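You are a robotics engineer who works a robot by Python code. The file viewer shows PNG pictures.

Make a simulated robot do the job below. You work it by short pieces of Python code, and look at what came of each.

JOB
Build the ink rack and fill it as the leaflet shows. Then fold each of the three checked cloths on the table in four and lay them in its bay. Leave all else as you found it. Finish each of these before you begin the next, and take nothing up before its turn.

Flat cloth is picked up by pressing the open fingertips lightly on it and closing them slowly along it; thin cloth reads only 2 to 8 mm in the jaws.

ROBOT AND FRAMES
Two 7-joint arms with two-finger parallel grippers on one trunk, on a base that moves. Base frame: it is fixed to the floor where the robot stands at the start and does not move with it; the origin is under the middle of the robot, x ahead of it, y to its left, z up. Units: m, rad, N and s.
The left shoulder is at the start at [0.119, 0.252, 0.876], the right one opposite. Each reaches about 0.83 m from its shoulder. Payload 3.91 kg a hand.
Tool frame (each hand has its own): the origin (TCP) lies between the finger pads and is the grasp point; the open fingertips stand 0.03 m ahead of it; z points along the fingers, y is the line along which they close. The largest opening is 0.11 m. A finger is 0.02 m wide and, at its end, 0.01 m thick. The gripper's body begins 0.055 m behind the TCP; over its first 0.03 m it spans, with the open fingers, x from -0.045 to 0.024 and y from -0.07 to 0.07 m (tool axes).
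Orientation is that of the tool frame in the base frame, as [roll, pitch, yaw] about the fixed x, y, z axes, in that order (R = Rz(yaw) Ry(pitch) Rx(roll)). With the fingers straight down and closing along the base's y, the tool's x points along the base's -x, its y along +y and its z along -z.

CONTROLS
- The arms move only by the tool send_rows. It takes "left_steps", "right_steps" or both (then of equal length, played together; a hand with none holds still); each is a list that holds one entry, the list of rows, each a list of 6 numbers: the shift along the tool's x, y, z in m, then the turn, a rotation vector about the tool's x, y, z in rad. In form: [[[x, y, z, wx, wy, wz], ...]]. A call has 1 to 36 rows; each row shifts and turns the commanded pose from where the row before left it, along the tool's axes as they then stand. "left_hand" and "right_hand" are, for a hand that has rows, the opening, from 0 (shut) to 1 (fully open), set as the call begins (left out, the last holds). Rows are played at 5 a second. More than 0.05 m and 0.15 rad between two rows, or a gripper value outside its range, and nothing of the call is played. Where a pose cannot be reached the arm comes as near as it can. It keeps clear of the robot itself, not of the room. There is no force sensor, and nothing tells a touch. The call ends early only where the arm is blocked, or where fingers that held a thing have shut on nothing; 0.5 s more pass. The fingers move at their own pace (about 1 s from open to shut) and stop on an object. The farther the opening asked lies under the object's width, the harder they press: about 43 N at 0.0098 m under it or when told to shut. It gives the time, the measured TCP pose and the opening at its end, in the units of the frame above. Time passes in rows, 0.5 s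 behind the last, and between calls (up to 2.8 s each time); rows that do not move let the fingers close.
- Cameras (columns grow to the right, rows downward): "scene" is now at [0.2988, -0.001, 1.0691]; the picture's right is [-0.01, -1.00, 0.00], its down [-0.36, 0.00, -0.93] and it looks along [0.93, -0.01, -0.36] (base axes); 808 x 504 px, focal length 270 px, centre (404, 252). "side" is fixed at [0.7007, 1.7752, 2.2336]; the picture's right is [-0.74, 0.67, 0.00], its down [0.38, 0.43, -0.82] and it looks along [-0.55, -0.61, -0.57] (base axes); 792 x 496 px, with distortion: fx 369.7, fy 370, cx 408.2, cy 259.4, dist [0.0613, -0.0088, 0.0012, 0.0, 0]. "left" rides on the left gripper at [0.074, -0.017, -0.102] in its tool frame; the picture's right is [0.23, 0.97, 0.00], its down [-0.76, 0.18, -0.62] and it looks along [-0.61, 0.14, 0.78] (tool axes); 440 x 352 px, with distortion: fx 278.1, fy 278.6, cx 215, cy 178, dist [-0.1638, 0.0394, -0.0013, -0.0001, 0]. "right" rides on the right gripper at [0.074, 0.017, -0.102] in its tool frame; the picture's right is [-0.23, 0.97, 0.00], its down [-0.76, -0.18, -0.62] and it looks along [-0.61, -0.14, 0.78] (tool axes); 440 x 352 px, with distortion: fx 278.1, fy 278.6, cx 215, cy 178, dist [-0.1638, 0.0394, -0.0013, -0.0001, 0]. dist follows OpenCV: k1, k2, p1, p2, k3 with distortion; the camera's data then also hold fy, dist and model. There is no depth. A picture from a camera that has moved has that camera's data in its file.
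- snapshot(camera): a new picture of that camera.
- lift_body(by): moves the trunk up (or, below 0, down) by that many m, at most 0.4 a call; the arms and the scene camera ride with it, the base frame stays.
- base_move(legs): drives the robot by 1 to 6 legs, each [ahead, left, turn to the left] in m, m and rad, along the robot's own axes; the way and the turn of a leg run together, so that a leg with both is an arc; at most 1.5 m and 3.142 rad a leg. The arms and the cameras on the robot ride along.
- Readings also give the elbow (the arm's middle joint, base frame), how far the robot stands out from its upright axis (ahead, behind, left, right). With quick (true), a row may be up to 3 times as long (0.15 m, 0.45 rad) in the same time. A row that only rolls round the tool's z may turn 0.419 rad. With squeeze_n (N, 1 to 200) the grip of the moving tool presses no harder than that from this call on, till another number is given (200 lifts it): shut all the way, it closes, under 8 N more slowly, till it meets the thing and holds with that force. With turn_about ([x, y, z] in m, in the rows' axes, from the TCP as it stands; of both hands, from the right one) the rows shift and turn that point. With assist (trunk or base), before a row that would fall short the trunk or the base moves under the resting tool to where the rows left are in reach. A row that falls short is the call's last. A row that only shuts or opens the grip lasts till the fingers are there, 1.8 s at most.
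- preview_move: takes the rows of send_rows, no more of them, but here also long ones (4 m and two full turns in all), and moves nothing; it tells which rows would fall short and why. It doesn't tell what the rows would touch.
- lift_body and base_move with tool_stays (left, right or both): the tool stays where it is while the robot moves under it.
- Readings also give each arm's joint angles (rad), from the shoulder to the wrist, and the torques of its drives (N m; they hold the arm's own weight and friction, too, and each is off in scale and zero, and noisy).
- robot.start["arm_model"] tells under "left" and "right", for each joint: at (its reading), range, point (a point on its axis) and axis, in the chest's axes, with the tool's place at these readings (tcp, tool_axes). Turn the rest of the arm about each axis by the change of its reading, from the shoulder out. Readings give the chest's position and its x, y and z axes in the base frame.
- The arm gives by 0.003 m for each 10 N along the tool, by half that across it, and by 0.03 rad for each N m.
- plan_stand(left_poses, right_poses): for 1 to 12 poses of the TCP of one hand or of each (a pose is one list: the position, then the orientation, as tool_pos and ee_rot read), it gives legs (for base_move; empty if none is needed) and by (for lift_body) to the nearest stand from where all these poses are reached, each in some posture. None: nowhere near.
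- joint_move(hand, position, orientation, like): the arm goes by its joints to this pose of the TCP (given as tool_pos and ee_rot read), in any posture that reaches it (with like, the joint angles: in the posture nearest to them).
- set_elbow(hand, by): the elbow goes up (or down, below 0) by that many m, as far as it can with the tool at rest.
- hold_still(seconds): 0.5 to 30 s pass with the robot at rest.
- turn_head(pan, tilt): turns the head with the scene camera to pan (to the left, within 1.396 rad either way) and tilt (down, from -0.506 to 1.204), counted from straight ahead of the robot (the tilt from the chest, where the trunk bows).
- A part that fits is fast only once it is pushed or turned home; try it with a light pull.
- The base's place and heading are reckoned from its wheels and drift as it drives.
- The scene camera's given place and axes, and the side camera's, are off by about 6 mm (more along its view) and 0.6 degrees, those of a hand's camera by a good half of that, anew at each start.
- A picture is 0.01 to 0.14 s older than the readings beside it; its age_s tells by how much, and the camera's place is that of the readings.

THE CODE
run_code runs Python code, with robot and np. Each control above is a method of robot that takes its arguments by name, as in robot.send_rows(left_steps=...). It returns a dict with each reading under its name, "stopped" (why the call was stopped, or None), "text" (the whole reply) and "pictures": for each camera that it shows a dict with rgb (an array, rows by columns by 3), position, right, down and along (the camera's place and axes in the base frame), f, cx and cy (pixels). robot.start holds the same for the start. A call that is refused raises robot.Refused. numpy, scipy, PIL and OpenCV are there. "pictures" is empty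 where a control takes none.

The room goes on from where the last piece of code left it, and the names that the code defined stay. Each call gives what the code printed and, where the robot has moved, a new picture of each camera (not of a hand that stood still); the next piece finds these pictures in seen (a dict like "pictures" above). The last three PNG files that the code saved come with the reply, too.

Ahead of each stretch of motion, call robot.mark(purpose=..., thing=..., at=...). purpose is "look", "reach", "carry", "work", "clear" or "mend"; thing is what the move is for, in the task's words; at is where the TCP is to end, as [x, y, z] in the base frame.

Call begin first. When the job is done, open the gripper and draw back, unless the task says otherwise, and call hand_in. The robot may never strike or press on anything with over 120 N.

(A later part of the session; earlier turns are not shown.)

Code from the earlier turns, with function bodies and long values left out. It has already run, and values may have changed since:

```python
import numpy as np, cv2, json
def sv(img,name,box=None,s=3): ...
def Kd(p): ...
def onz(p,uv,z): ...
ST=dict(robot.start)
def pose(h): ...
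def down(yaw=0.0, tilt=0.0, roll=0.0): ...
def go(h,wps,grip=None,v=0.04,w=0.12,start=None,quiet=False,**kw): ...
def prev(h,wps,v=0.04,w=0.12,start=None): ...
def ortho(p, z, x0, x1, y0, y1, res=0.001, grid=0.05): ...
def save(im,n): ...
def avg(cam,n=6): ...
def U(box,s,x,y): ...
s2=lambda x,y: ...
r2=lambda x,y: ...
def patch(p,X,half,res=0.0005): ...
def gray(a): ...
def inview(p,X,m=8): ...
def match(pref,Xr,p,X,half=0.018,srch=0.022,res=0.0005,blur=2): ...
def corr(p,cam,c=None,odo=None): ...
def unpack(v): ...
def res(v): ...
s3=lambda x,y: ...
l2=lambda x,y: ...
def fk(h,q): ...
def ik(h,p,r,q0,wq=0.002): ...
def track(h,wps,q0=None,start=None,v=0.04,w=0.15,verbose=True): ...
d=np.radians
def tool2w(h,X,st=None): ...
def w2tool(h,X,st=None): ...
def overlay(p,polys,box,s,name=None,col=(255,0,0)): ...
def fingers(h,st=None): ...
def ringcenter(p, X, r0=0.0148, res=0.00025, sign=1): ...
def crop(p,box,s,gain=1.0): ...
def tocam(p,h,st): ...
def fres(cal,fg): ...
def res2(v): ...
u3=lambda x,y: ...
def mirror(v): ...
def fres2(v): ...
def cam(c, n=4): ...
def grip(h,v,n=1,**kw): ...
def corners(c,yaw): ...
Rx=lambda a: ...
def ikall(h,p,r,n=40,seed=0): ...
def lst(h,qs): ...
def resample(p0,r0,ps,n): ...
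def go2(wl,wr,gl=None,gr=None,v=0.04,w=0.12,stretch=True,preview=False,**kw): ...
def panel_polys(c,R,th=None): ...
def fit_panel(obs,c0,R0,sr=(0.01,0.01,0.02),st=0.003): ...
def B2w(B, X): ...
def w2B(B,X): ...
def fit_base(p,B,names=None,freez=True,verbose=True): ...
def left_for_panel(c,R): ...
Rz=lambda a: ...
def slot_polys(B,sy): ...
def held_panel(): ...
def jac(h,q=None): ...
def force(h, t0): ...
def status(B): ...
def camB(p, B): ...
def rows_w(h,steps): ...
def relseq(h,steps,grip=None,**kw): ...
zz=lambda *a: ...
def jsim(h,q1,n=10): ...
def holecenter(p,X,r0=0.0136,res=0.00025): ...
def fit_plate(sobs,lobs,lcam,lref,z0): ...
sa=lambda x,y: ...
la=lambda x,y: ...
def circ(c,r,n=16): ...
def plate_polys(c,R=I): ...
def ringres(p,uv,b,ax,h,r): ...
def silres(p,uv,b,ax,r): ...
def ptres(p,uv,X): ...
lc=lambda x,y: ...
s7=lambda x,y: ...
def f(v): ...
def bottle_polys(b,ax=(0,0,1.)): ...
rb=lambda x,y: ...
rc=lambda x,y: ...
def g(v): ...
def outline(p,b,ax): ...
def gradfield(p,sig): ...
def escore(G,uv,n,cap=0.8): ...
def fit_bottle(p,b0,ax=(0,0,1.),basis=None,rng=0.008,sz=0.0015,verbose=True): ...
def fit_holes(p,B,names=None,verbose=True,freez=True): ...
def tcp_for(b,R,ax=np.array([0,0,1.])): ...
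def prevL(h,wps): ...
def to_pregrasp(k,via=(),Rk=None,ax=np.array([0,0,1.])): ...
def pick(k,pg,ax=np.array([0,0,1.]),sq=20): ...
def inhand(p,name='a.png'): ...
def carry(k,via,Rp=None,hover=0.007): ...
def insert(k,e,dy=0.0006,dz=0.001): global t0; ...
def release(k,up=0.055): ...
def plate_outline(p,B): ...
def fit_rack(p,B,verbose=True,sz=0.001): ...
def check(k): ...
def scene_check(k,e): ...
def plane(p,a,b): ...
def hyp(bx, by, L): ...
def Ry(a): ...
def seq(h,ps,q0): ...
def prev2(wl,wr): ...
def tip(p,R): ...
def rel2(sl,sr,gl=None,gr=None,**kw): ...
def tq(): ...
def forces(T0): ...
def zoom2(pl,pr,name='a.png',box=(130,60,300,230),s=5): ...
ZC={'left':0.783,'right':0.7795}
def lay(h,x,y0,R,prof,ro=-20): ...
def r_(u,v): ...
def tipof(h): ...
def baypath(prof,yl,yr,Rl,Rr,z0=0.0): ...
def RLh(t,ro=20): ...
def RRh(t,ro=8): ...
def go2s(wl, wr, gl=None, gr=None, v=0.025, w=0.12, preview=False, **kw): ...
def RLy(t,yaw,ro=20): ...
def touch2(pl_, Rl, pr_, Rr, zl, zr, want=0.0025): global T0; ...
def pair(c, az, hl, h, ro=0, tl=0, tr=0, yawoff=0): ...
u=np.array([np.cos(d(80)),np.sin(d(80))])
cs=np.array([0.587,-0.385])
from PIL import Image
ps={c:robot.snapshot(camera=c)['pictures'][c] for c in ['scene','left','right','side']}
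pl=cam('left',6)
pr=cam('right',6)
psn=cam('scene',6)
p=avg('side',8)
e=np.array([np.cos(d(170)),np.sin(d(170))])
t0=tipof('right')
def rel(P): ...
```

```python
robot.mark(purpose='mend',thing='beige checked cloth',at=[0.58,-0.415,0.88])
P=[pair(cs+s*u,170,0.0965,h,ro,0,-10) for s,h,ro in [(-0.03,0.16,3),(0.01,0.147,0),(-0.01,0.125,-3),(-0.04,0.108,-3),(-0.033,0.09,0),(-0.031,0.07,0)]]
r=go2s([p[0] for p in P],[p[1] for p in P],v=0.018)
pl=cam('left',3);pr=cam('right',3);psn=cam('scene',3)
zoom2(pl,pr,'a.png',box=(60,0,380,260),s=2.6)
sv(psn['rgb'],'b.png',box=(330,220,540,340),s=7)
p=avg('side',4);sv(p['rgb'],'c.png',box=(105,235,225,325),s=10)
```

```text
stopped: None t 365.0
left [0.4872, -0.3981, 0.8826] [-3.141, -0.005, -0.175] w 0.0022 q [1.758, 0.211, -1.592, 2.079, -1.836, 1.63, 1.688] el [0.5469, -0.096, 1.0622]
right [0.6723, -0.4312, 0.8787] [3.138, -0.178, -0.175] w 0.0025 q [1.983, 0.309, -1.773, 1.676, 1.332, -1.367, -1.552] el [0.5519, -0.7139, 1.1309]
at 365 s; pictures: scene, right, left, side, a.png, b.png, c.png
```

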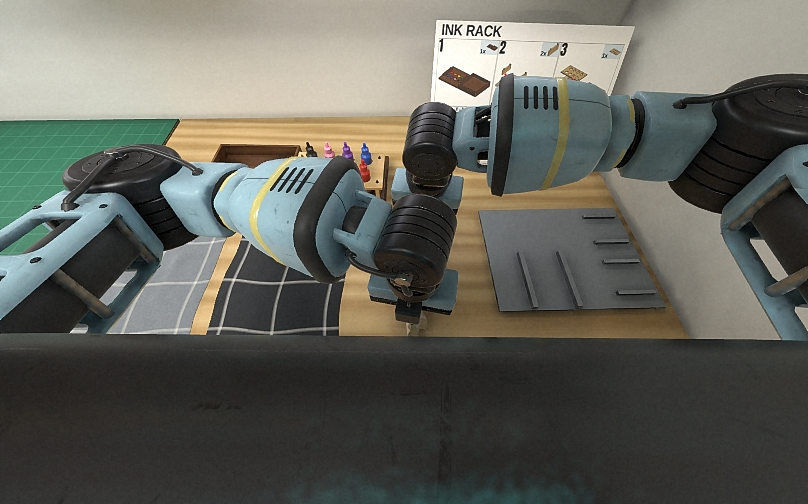

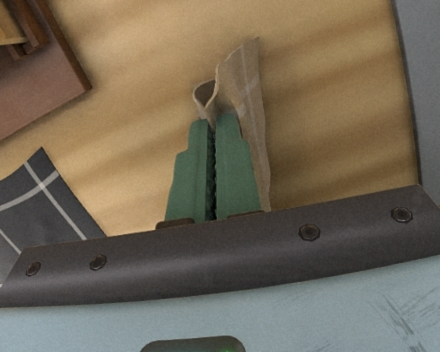

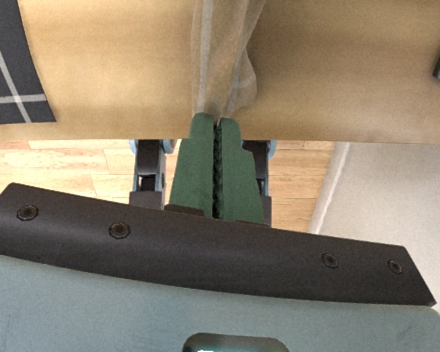

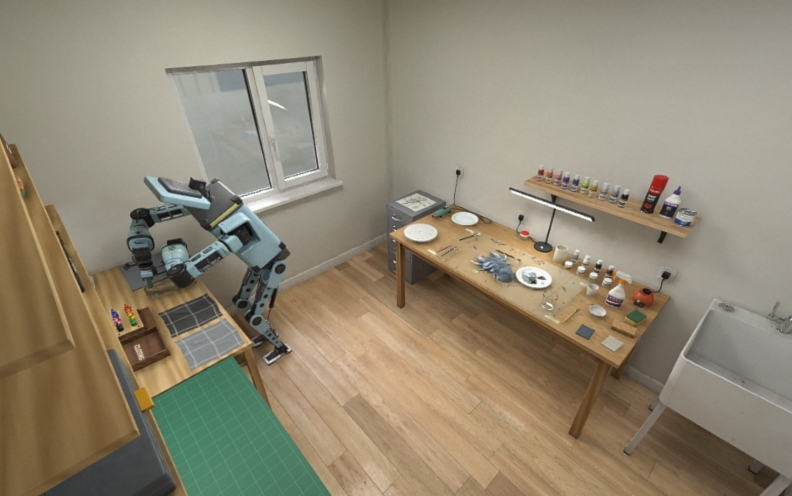

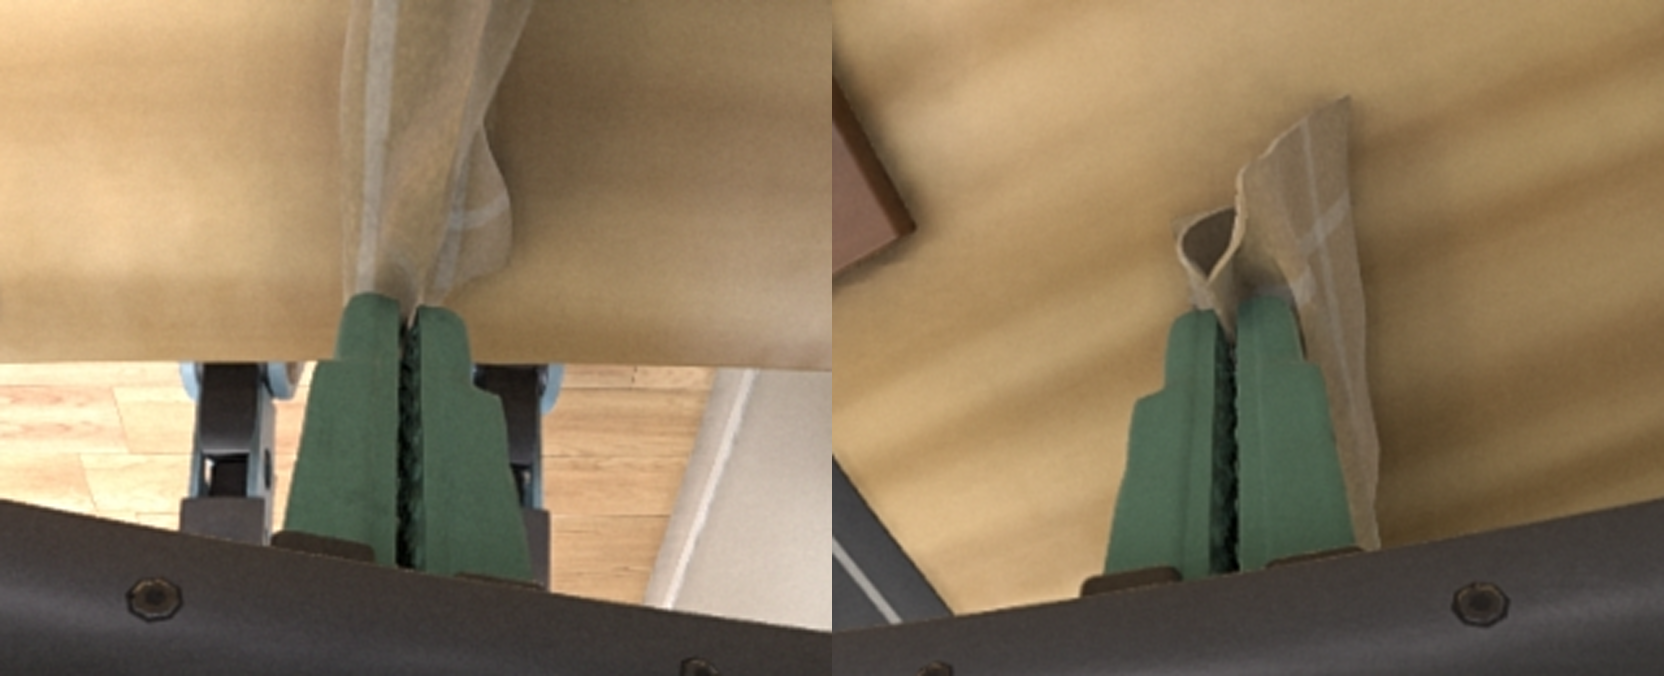

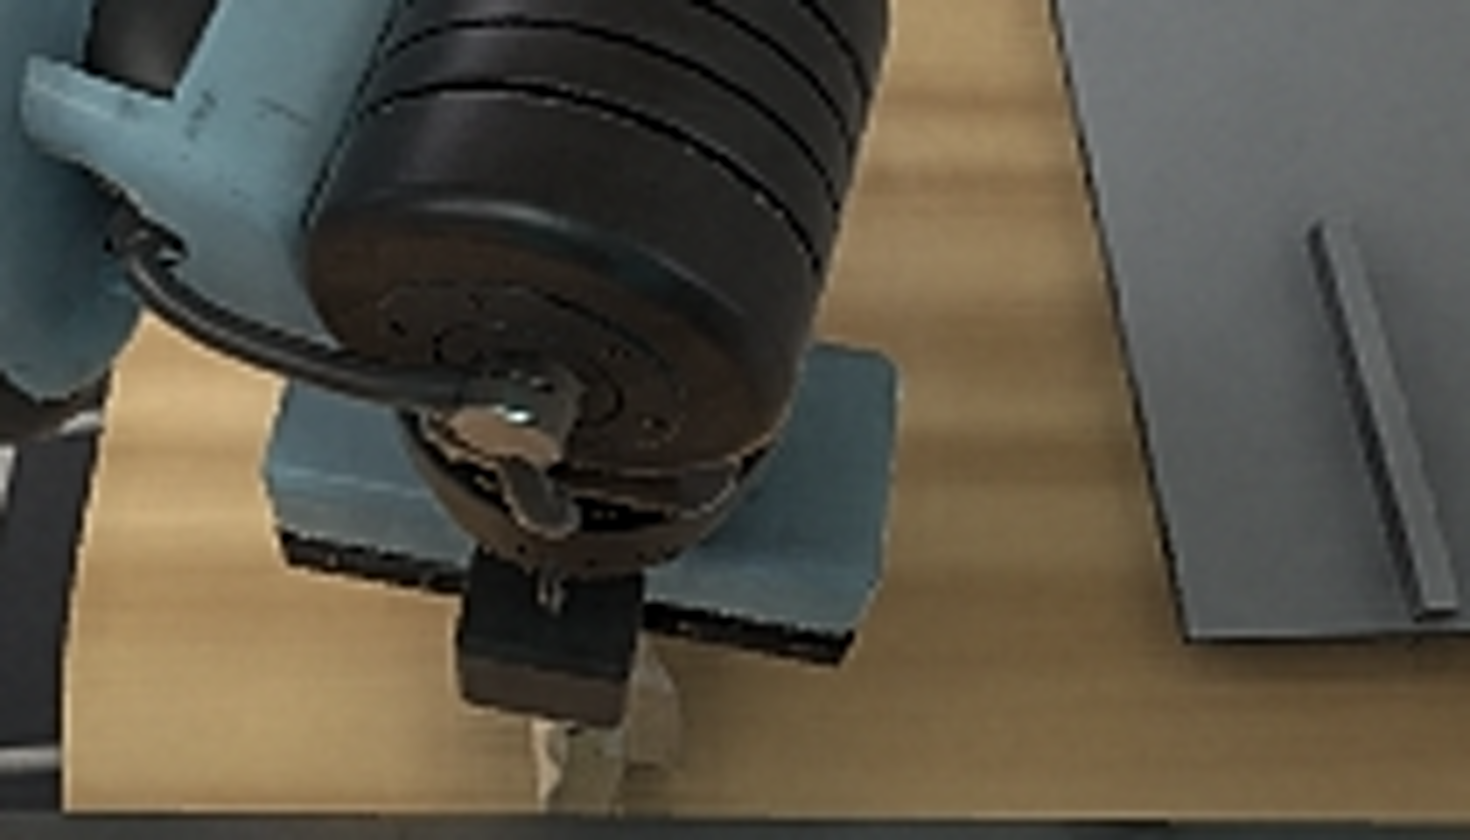

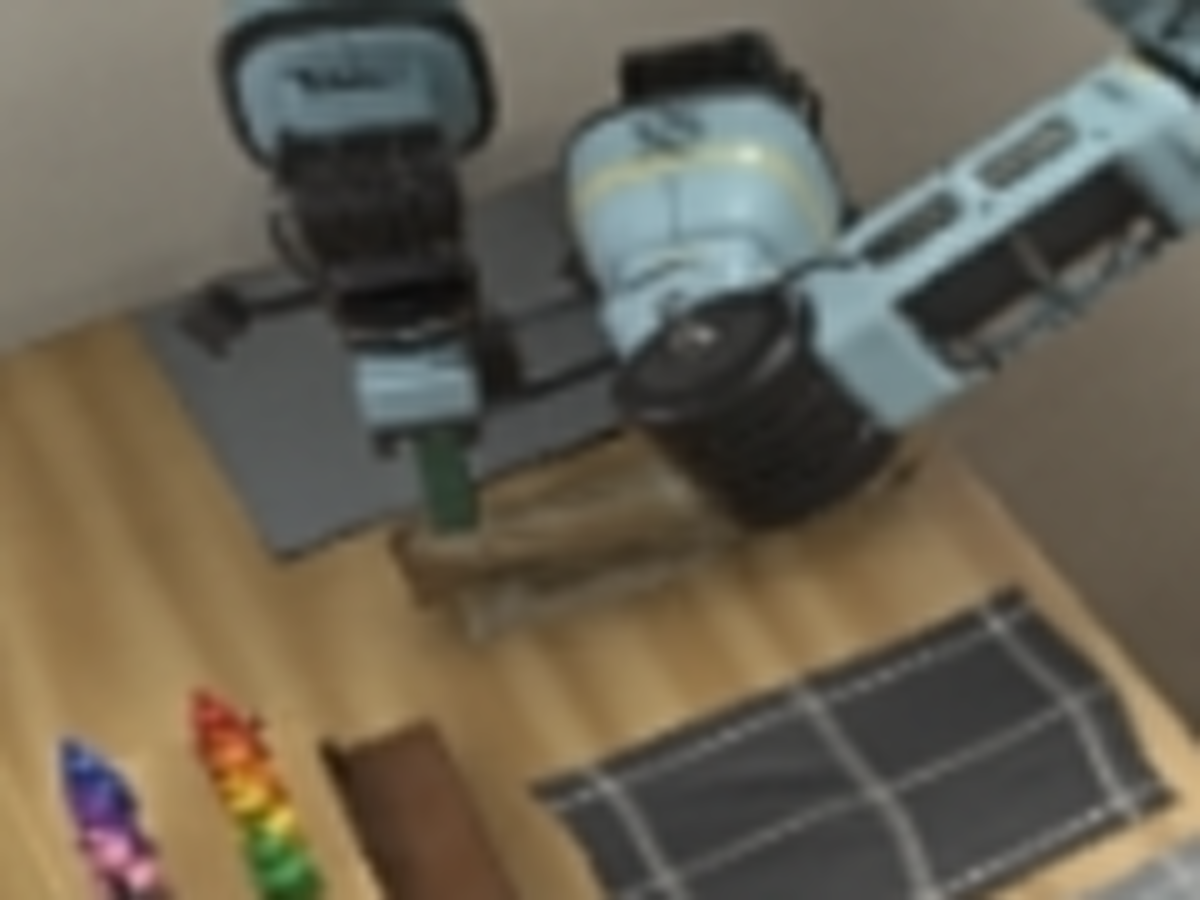

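```python
robot.mark(purpose='mend',thing='beige checked cloth',at=[0.57,-0.48,0.82])
prof=[(-0.01,0.125,0),(0.04,0.152,0),(0.085,0.148,-5),(0.07,0.124,-10),(0.035,0.106,-13),(0.0,0.096,-15),(-0.035,0.076,-17),(-0.07,0.044,-19),(-0.097,0.012,-20)]
P=[pair(cs+s*u,170,0.0965,h,ro,0,-10) for s,h,ro in prof]
r=go2s([p[0] for p in P],[p[1] for p in P],v=0.02,preview=True)
```

```text
25 every row is in reach
at 365 s; pictures: scene, side
```

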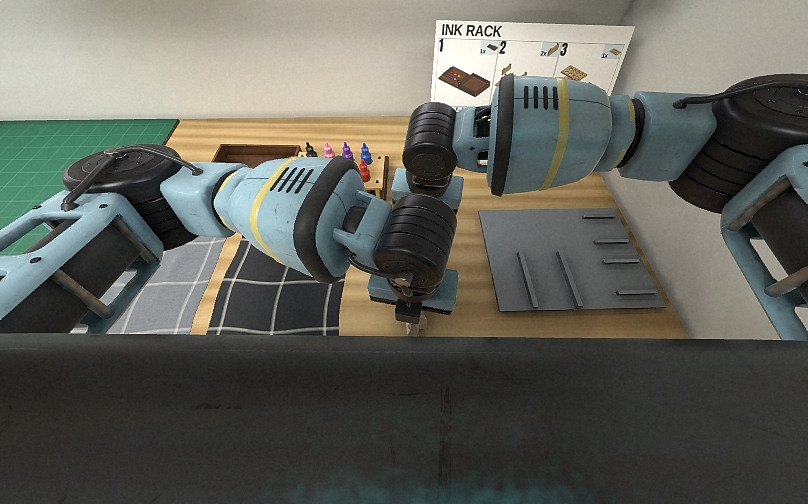

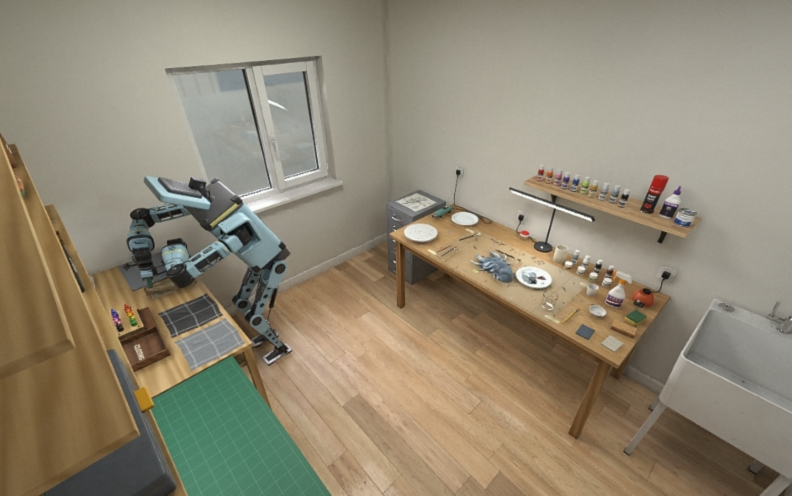

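```python
prof=[(-0.01,0.125,0),(0.04,0.152,-3),(0.088,0.148,-10),(0.072,0.124,-14),(0.037,0.106,-14),(0.002,0.096,-12),(-0.033,0.076,-10),(-0.066,0.044,-8),(-0.092,0.012,-7)]
P=[pair(cs+s*u,170,0.0965,h,ro,0,-10) for s,h,ro in prof]
r=go2s([p[0] for p in P],[p[1] for p in P],v=0.02)
pl=cam('left',3);pr=cam('right',3);psn=cam('scene',3)
zoom2(pl,pr,'a.png',box=(0,0,320,260),s=2.6)
sv(psn['rgb'],'b.png',box=(330,220,540,340),s=7)
p=avg('side',4);sv(p['rgb'],'c.png',box=(105,235,225,325),s=10)
```

```text
stopped: None t 370.1
left [0.4752, -0.4628, 0.8257] [-3.018, 0.003, -0.175] w 0.0022 q [1.777, -0.075, -1.789, 1.787, -1.827, 1.555, 1.731] el [0.5449, -0.1911, 1.0641]
right [0.6603, -0.4951, 0.8207] [-3.011, -0.171, -0.195] w 0.0025 q [1.861, 0.552, -1.81, 1.815, 1.182, -1.159, -1.588] el [0.5201, -0.7902, 1.0959]
at 370 s; pictures: scene, right, left, side, a.png, b.png, c.png
```

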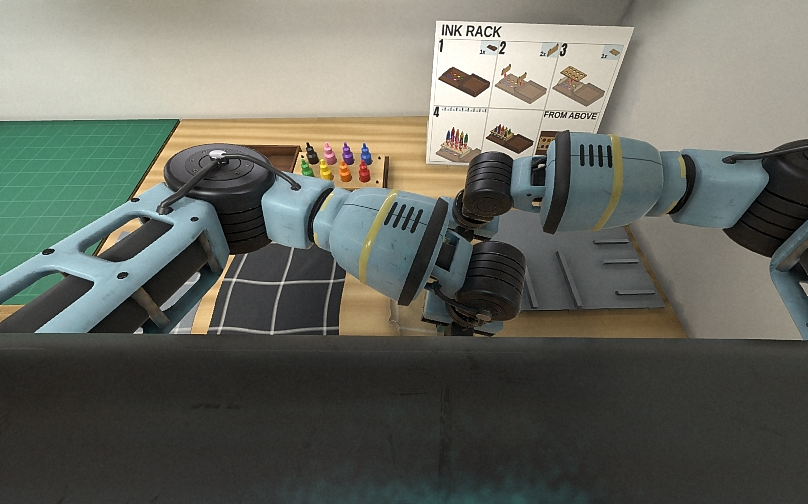

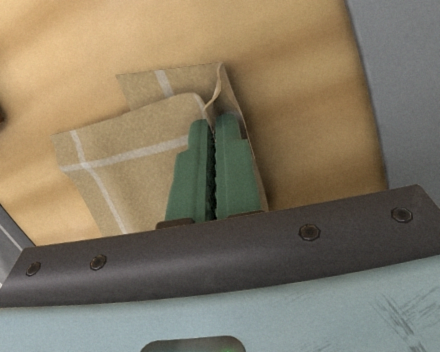

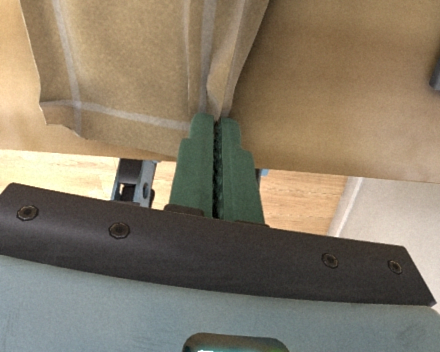

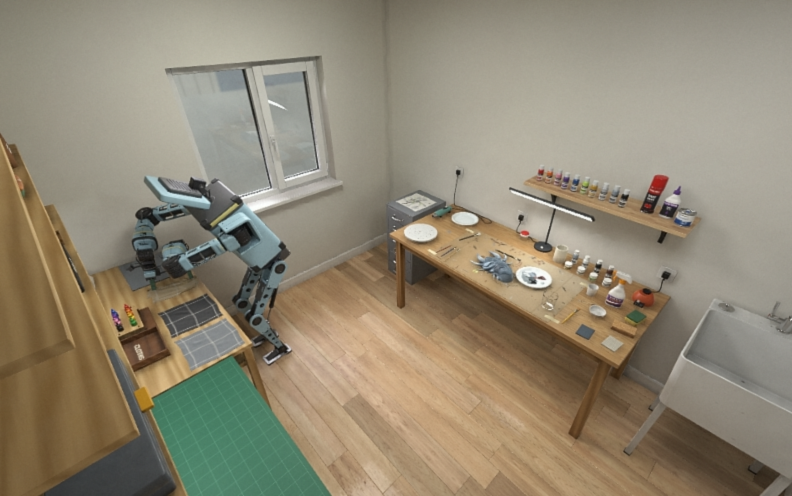

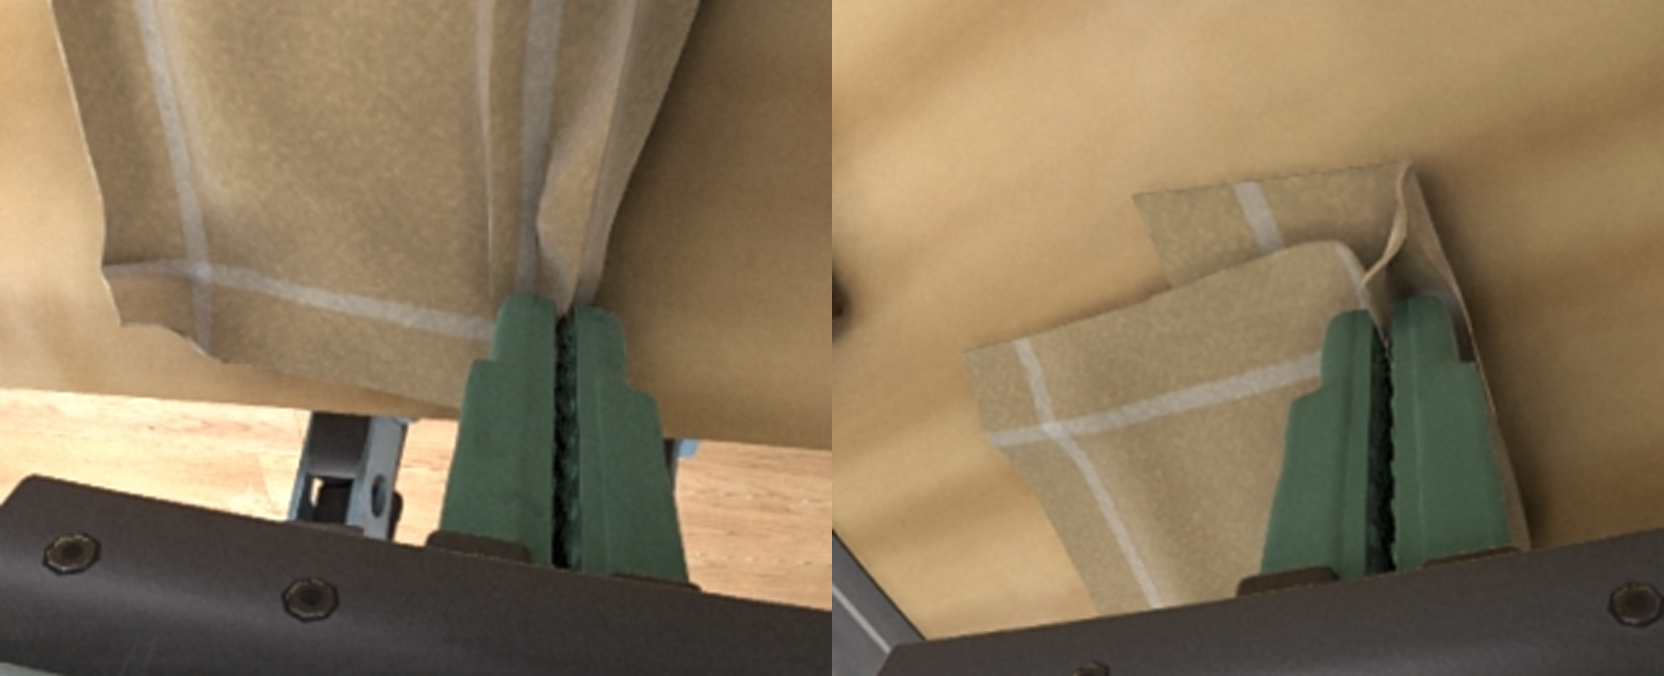

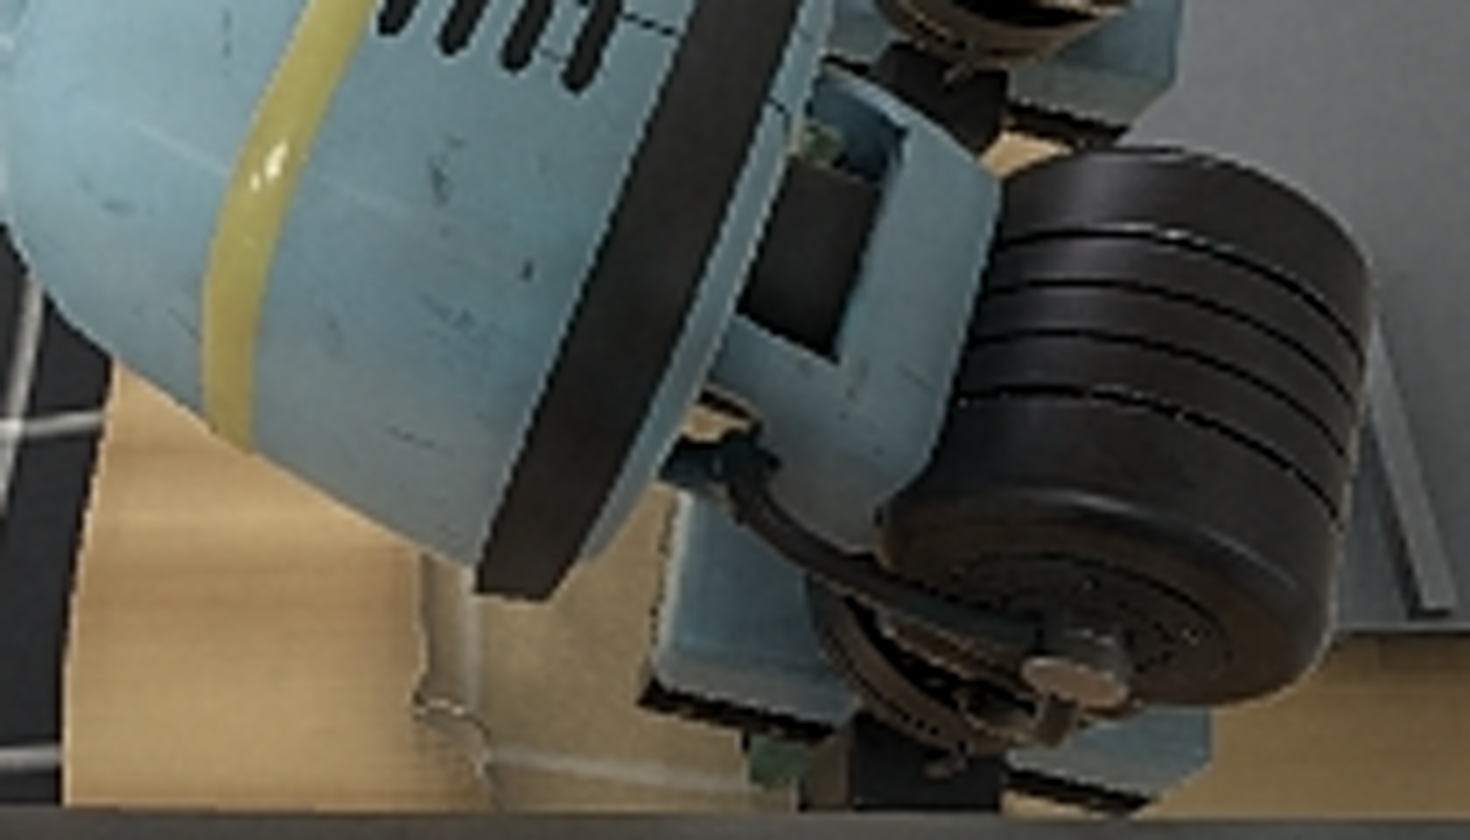

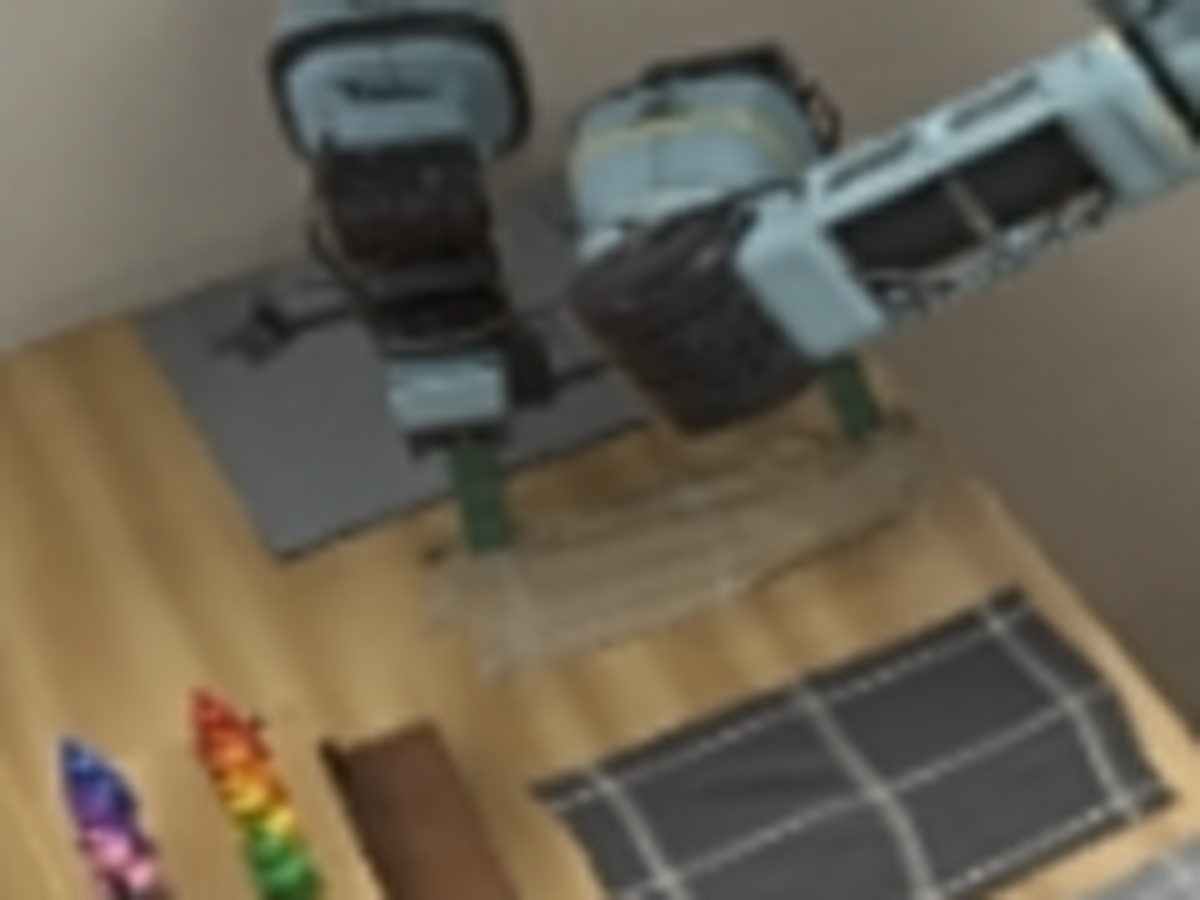

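```python
a=ortho(pl,0.782,0.42,0.74,-0.56,-0.28,0.0004);b=ortho(pr,0.782,0.42,0.74,-0.56,-0.28,0.0004)
save(np.hstack([a,b]),'a.png')
save(ortho(psn,0.782,0.42,0.74,-0.56,-0.28,0.0004),'b.png')
```

```text
at 370 s; pictures: a.png, b.png
```

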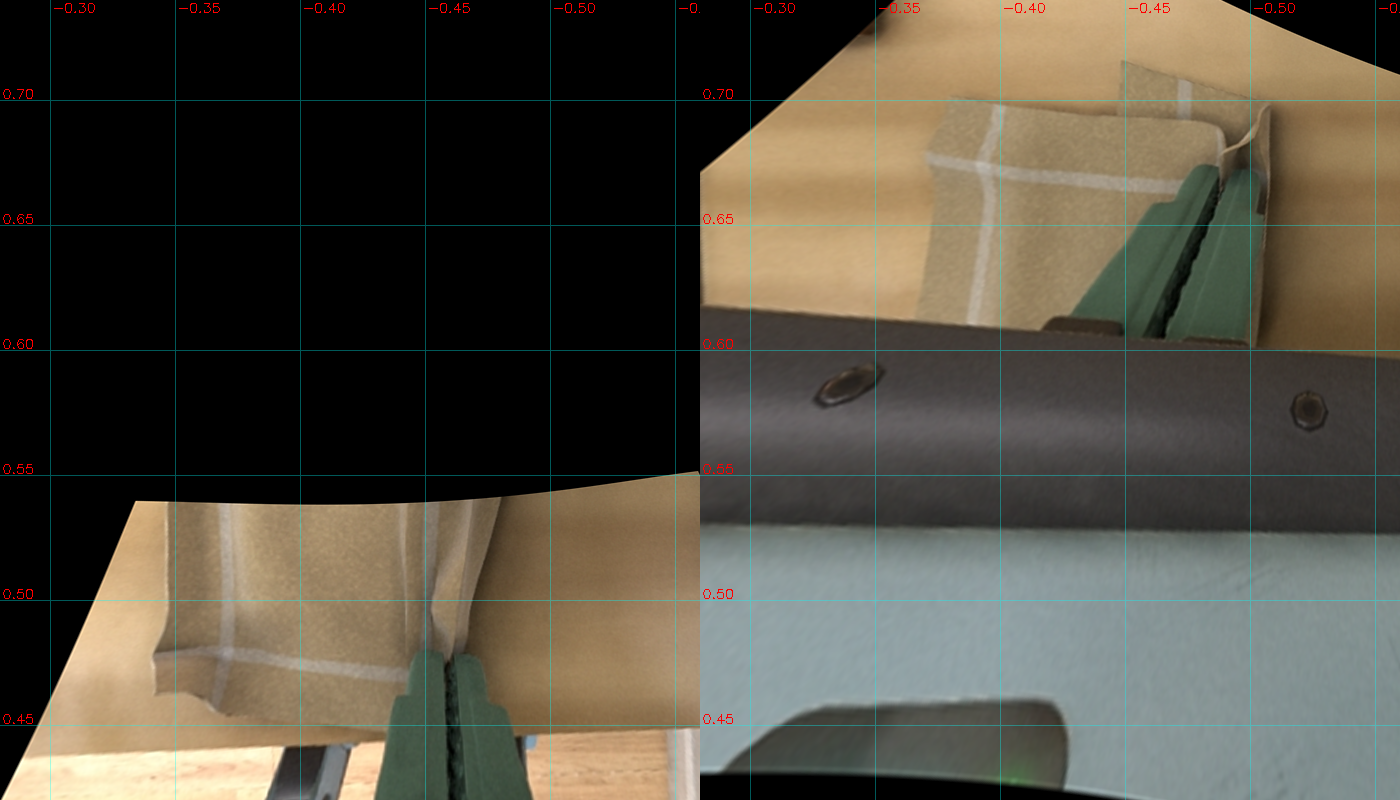

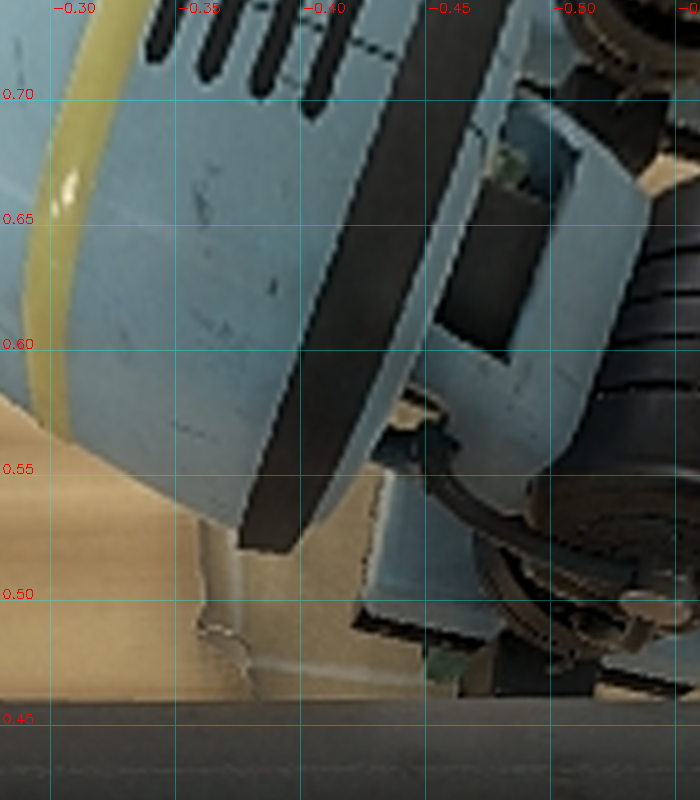

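```python
robot.mark(purpose='mend',thing='beige checked cloth',at=[0.575,-0.45,0.88])
rel2([[0,0,0,0,0,0]]*2,[[0,0,0,0,0,0]]*2,0.2,0.2,squeeze_n=20)
prof=[(-0.106,0.016,-7),(-0.112,0.04,-5),(-0.085,0.075,0)]
P=[pair(cs+s*u,170,0.0965,h,ro,0,-10) for s,h,ro in prof]
r=go2s([p[0] for p in P],[p[1] for p in P],v=0.02)
pl=cam('left',3);pr=cam('right',3);psn=cam('scene',3)
zoom2(pl,pr,'a.png',box=(0,0,320,260),s=2.6)
a=ortho(pl,0.782,0.42,0.74,-0.56,-0.28,0.0004);b=ortho(pr,0.782,0.42,0.74,-0.56,-0.28,0.0004)
save(np.hstack([a,b]),'b.png')
p=avg('side',4);sv(p['rgb'],'c.png',box=(105,235,225,325),s=10)
```

```text
Traceback (most recent call last):
  File "code161", line 2, in <module>
    rel2([[0,0,0,0,0,0]]*2,[[0,0,0,0,0,0]]*2,0.2,0.2,squeeze_n=20)
    ~~~~^^^^^^^^^^^^^^^^^^^^^^^^^^^^^^^^^^^^^^^^^^^^^^^^^^^^^^^^^^
  File "code103", line 4, in rel2
    a={'left_steps':[rows_w('left',[np.array(s,float) for s in sl])],'right_steps':[rows_w('right',[np.array(s,float) for s in sr])]}
                     ~~~~~~^^^^^^^^^^^^^^^^^^^^^^^^^^^^^^^^^^^^^^^^
  File "code40", line 4, in rows_w
    R=pose(h)[1];return [[float(a) for a in R.inv().apply(s)]+[0.,0.,0.] for s in steps]
                                            ~~~~~~~~~~~~~^^^
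ValueError: Expected input of shape (3,) or (P, 3), got (6,).
at 370 s; pictures: none, as the robot has not moved
```

```python
rel2([[0,0,0]],[[0,0,0]],0.2,0.2,squeeze_n=20)
prof=[(-0.106,0.016,-7),(-0.112,0.04,-5),(-0.085,0.075,0)]
P=[pair(cs+s*u,170,0.0965,h,ro,0,-10) for s,h,ro in prof]
r=go2s([p[0] for p in P],[p[1] for p in P],v=0.02)
pl=cam('left',3);pr=cam('right',3);psn=cam('scene',3)
zoom2(pl,pr,'a.png',box=(0,0,320,260),s=2.6)
a=ortho(pl,0.782,0.42,0.74,-0.56,-0.28,0.0004);b=ortho(pr,0.782,0.42,0.74,-0.56,-0.28,0.0004)
save(np.hstack([a,b]),'b.png')
p=avg('side',4);sv(p['rgb'],'c.png',box=(105,235,225,325),s=10)
```

```text
stopped: None t 370.8
left [0.475, -0.4626, 0.8257] [-3.018, 0.003, -0.175] w 0.0224 q [1.775, -0.075, -1.789, 1.787, -1.827, 1.555, 1.731] el [0.5449, -0.19, 1.064]
right [0.6605, -0.4951, 0.8209] [-3.011, -0.171, -0.195] w 0.0224 q [1.861, 0.55, -1.808, 1.815, 1.182, -1.159, -1.588] el [0.5201, -0.7902, 1.0959]
stopped: None t 372.5
left [0.4772, -0.4524, 0.8881] [3.136, 0.0, -0.175] w 0.0224 q [1.855, 0.04, -1.66, 1.951, -1.758, 1.538, 1.747] el [0.5549, -0.1529, 1.0921]
right [0.6623, -0.4842, 0.8837] [3.136, -0.171, -0.178] w 0.0224 q [2.0, 0.466, -1.782, 1.81, 1.328, -1.363, -1.573] el [0.537, -0.7639, 1.137]
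at 373 s; pictures: scene, right, left, side, a.png, b.png, c.png
```

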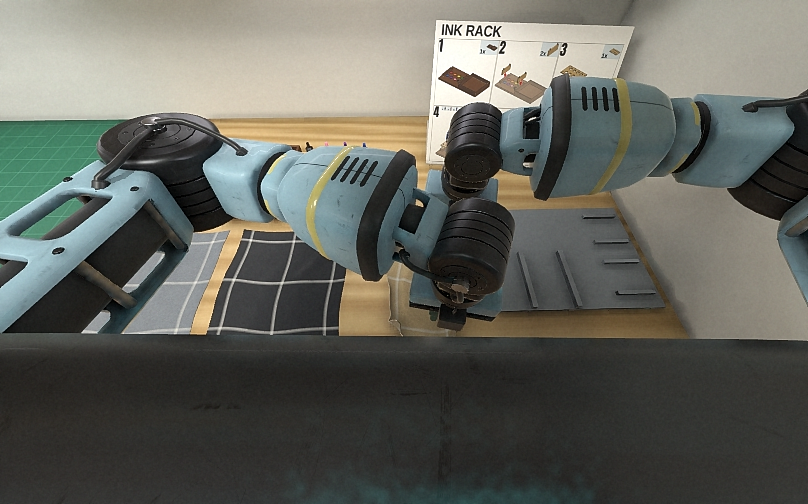

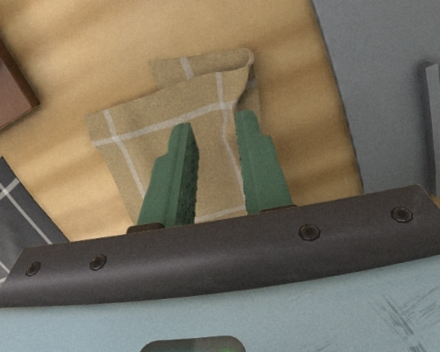

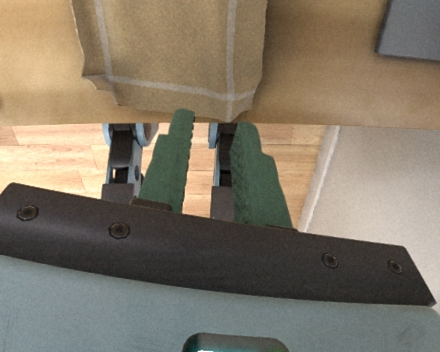

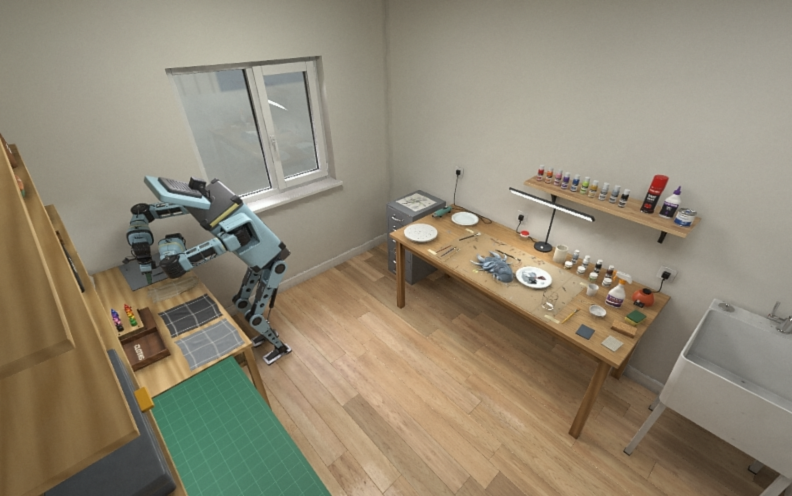

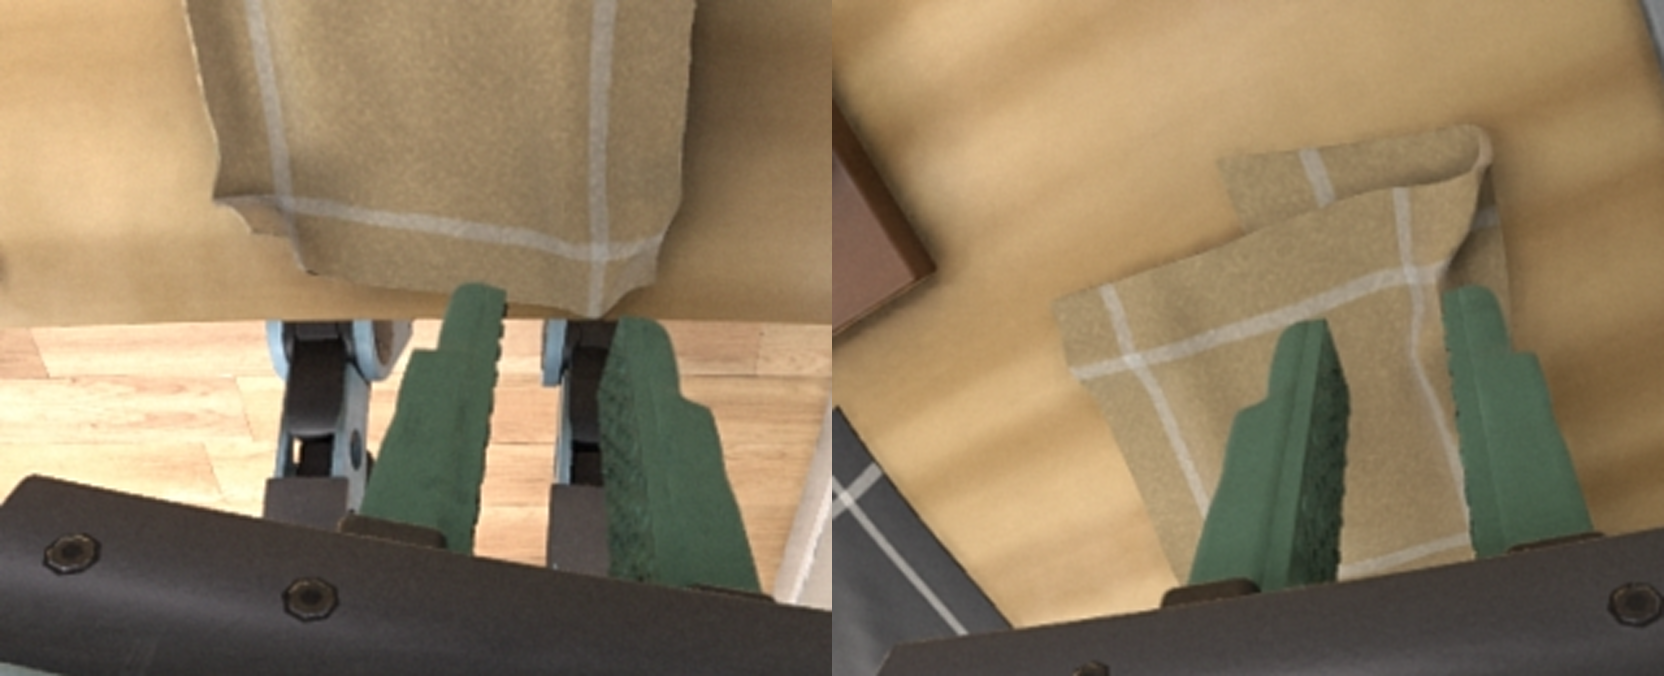

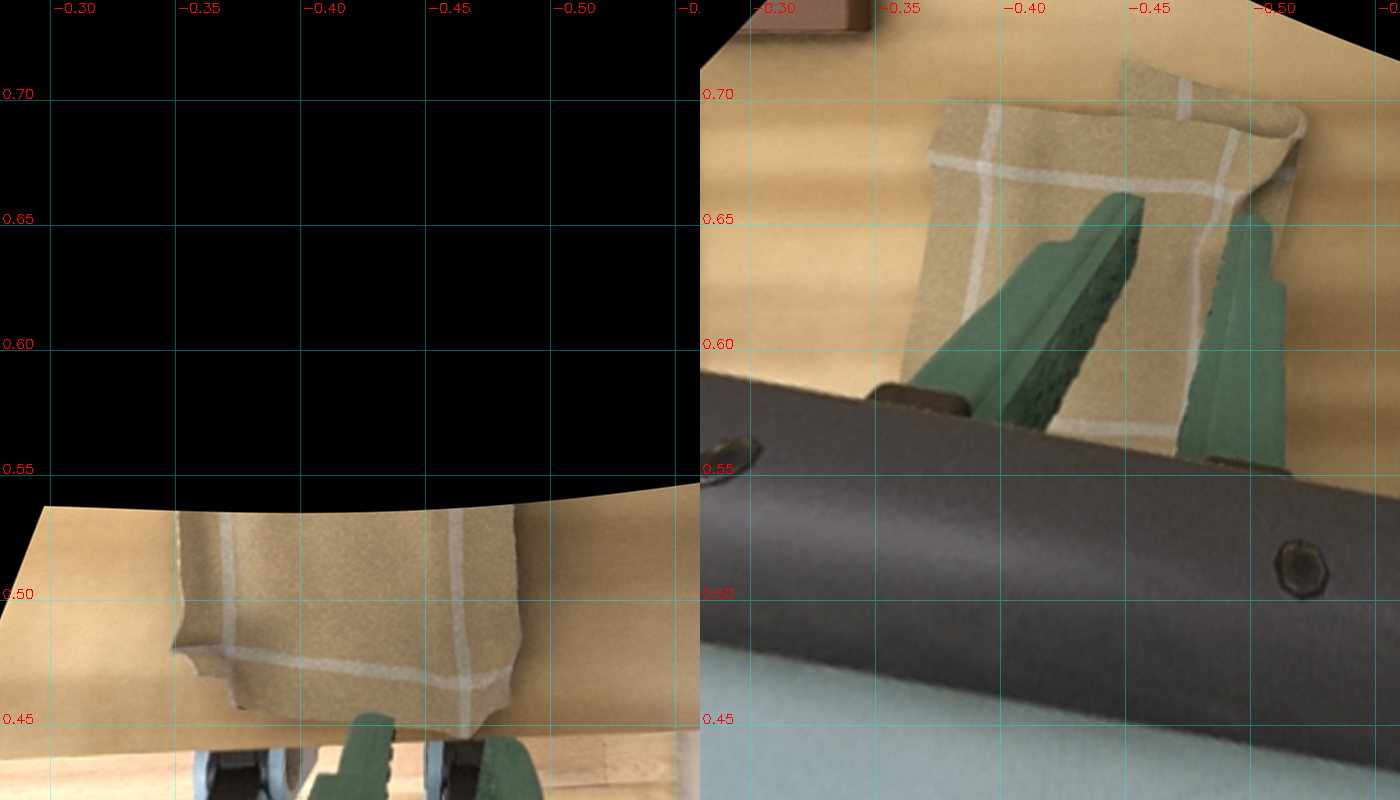

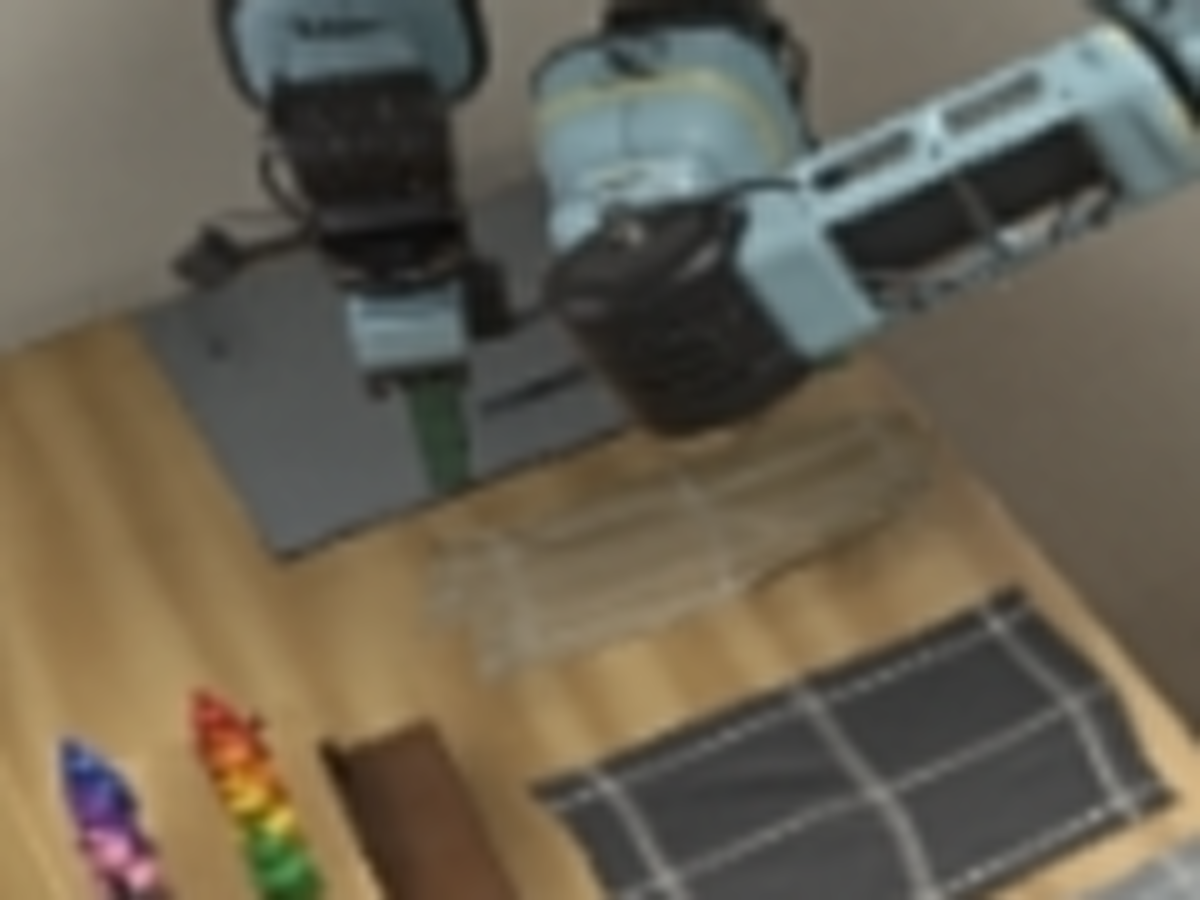

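```python
robot.mark(purpose='mend',thing='beige checked cloth',at=[0.462,-0.375,0.85])
RLc=down(d(172),0);RRc=down(d(172),d(-10))
wl=[tip([0.464,-0.40,ZC['left']+0.06],RLc),tip([0.462,-0.376,ZC['left']+0.035],RLc)]
wr=[tip([0.678,-0.43,ZC['right']+0.06],RRc),tip([0.686,-0.399,ZC['right']+0.035],RRc)]
pl0,pr0=pl,pr
r=go2s(wl,wr,0.31,0.31,v=0.022)
pl=cam('left',4);pr=cam('right',4);psn=cam('scene',3)
zoom2(pl,pr,'a.png',box=(100,0,330,200),s=3.8)
a=ortho(pl,0.782,0.42,0.74,-0.56,-0.28,0.0004);b=ortho(pr,0.782,0.42,0.74,-0.56,-0.28,0.0004)
save(np.hstack([a,b]),'b.png')
```

```text
stopped: None t 374.0
left [0.4613, -0.3758, 0.8474] [-3.138, 0.0, -0.138] w 0.0342 q [1.794, 0.253, -1.759, 2.166, -1.887, 1.497, 1.806] el [0.5458, -0.0809, 1.0699]
right [0.6804, -0.3973, 0.8441] [3.14, -0.175, -0.138] w 0.0344 q [1.918, 0.197, -1.796, 1.532, 1.3, -1.316, -1.6] el [0.5559, -0.6771, 1.1089]
at 374 s; pictures: scene, right, left, side, a.png, b.png
```

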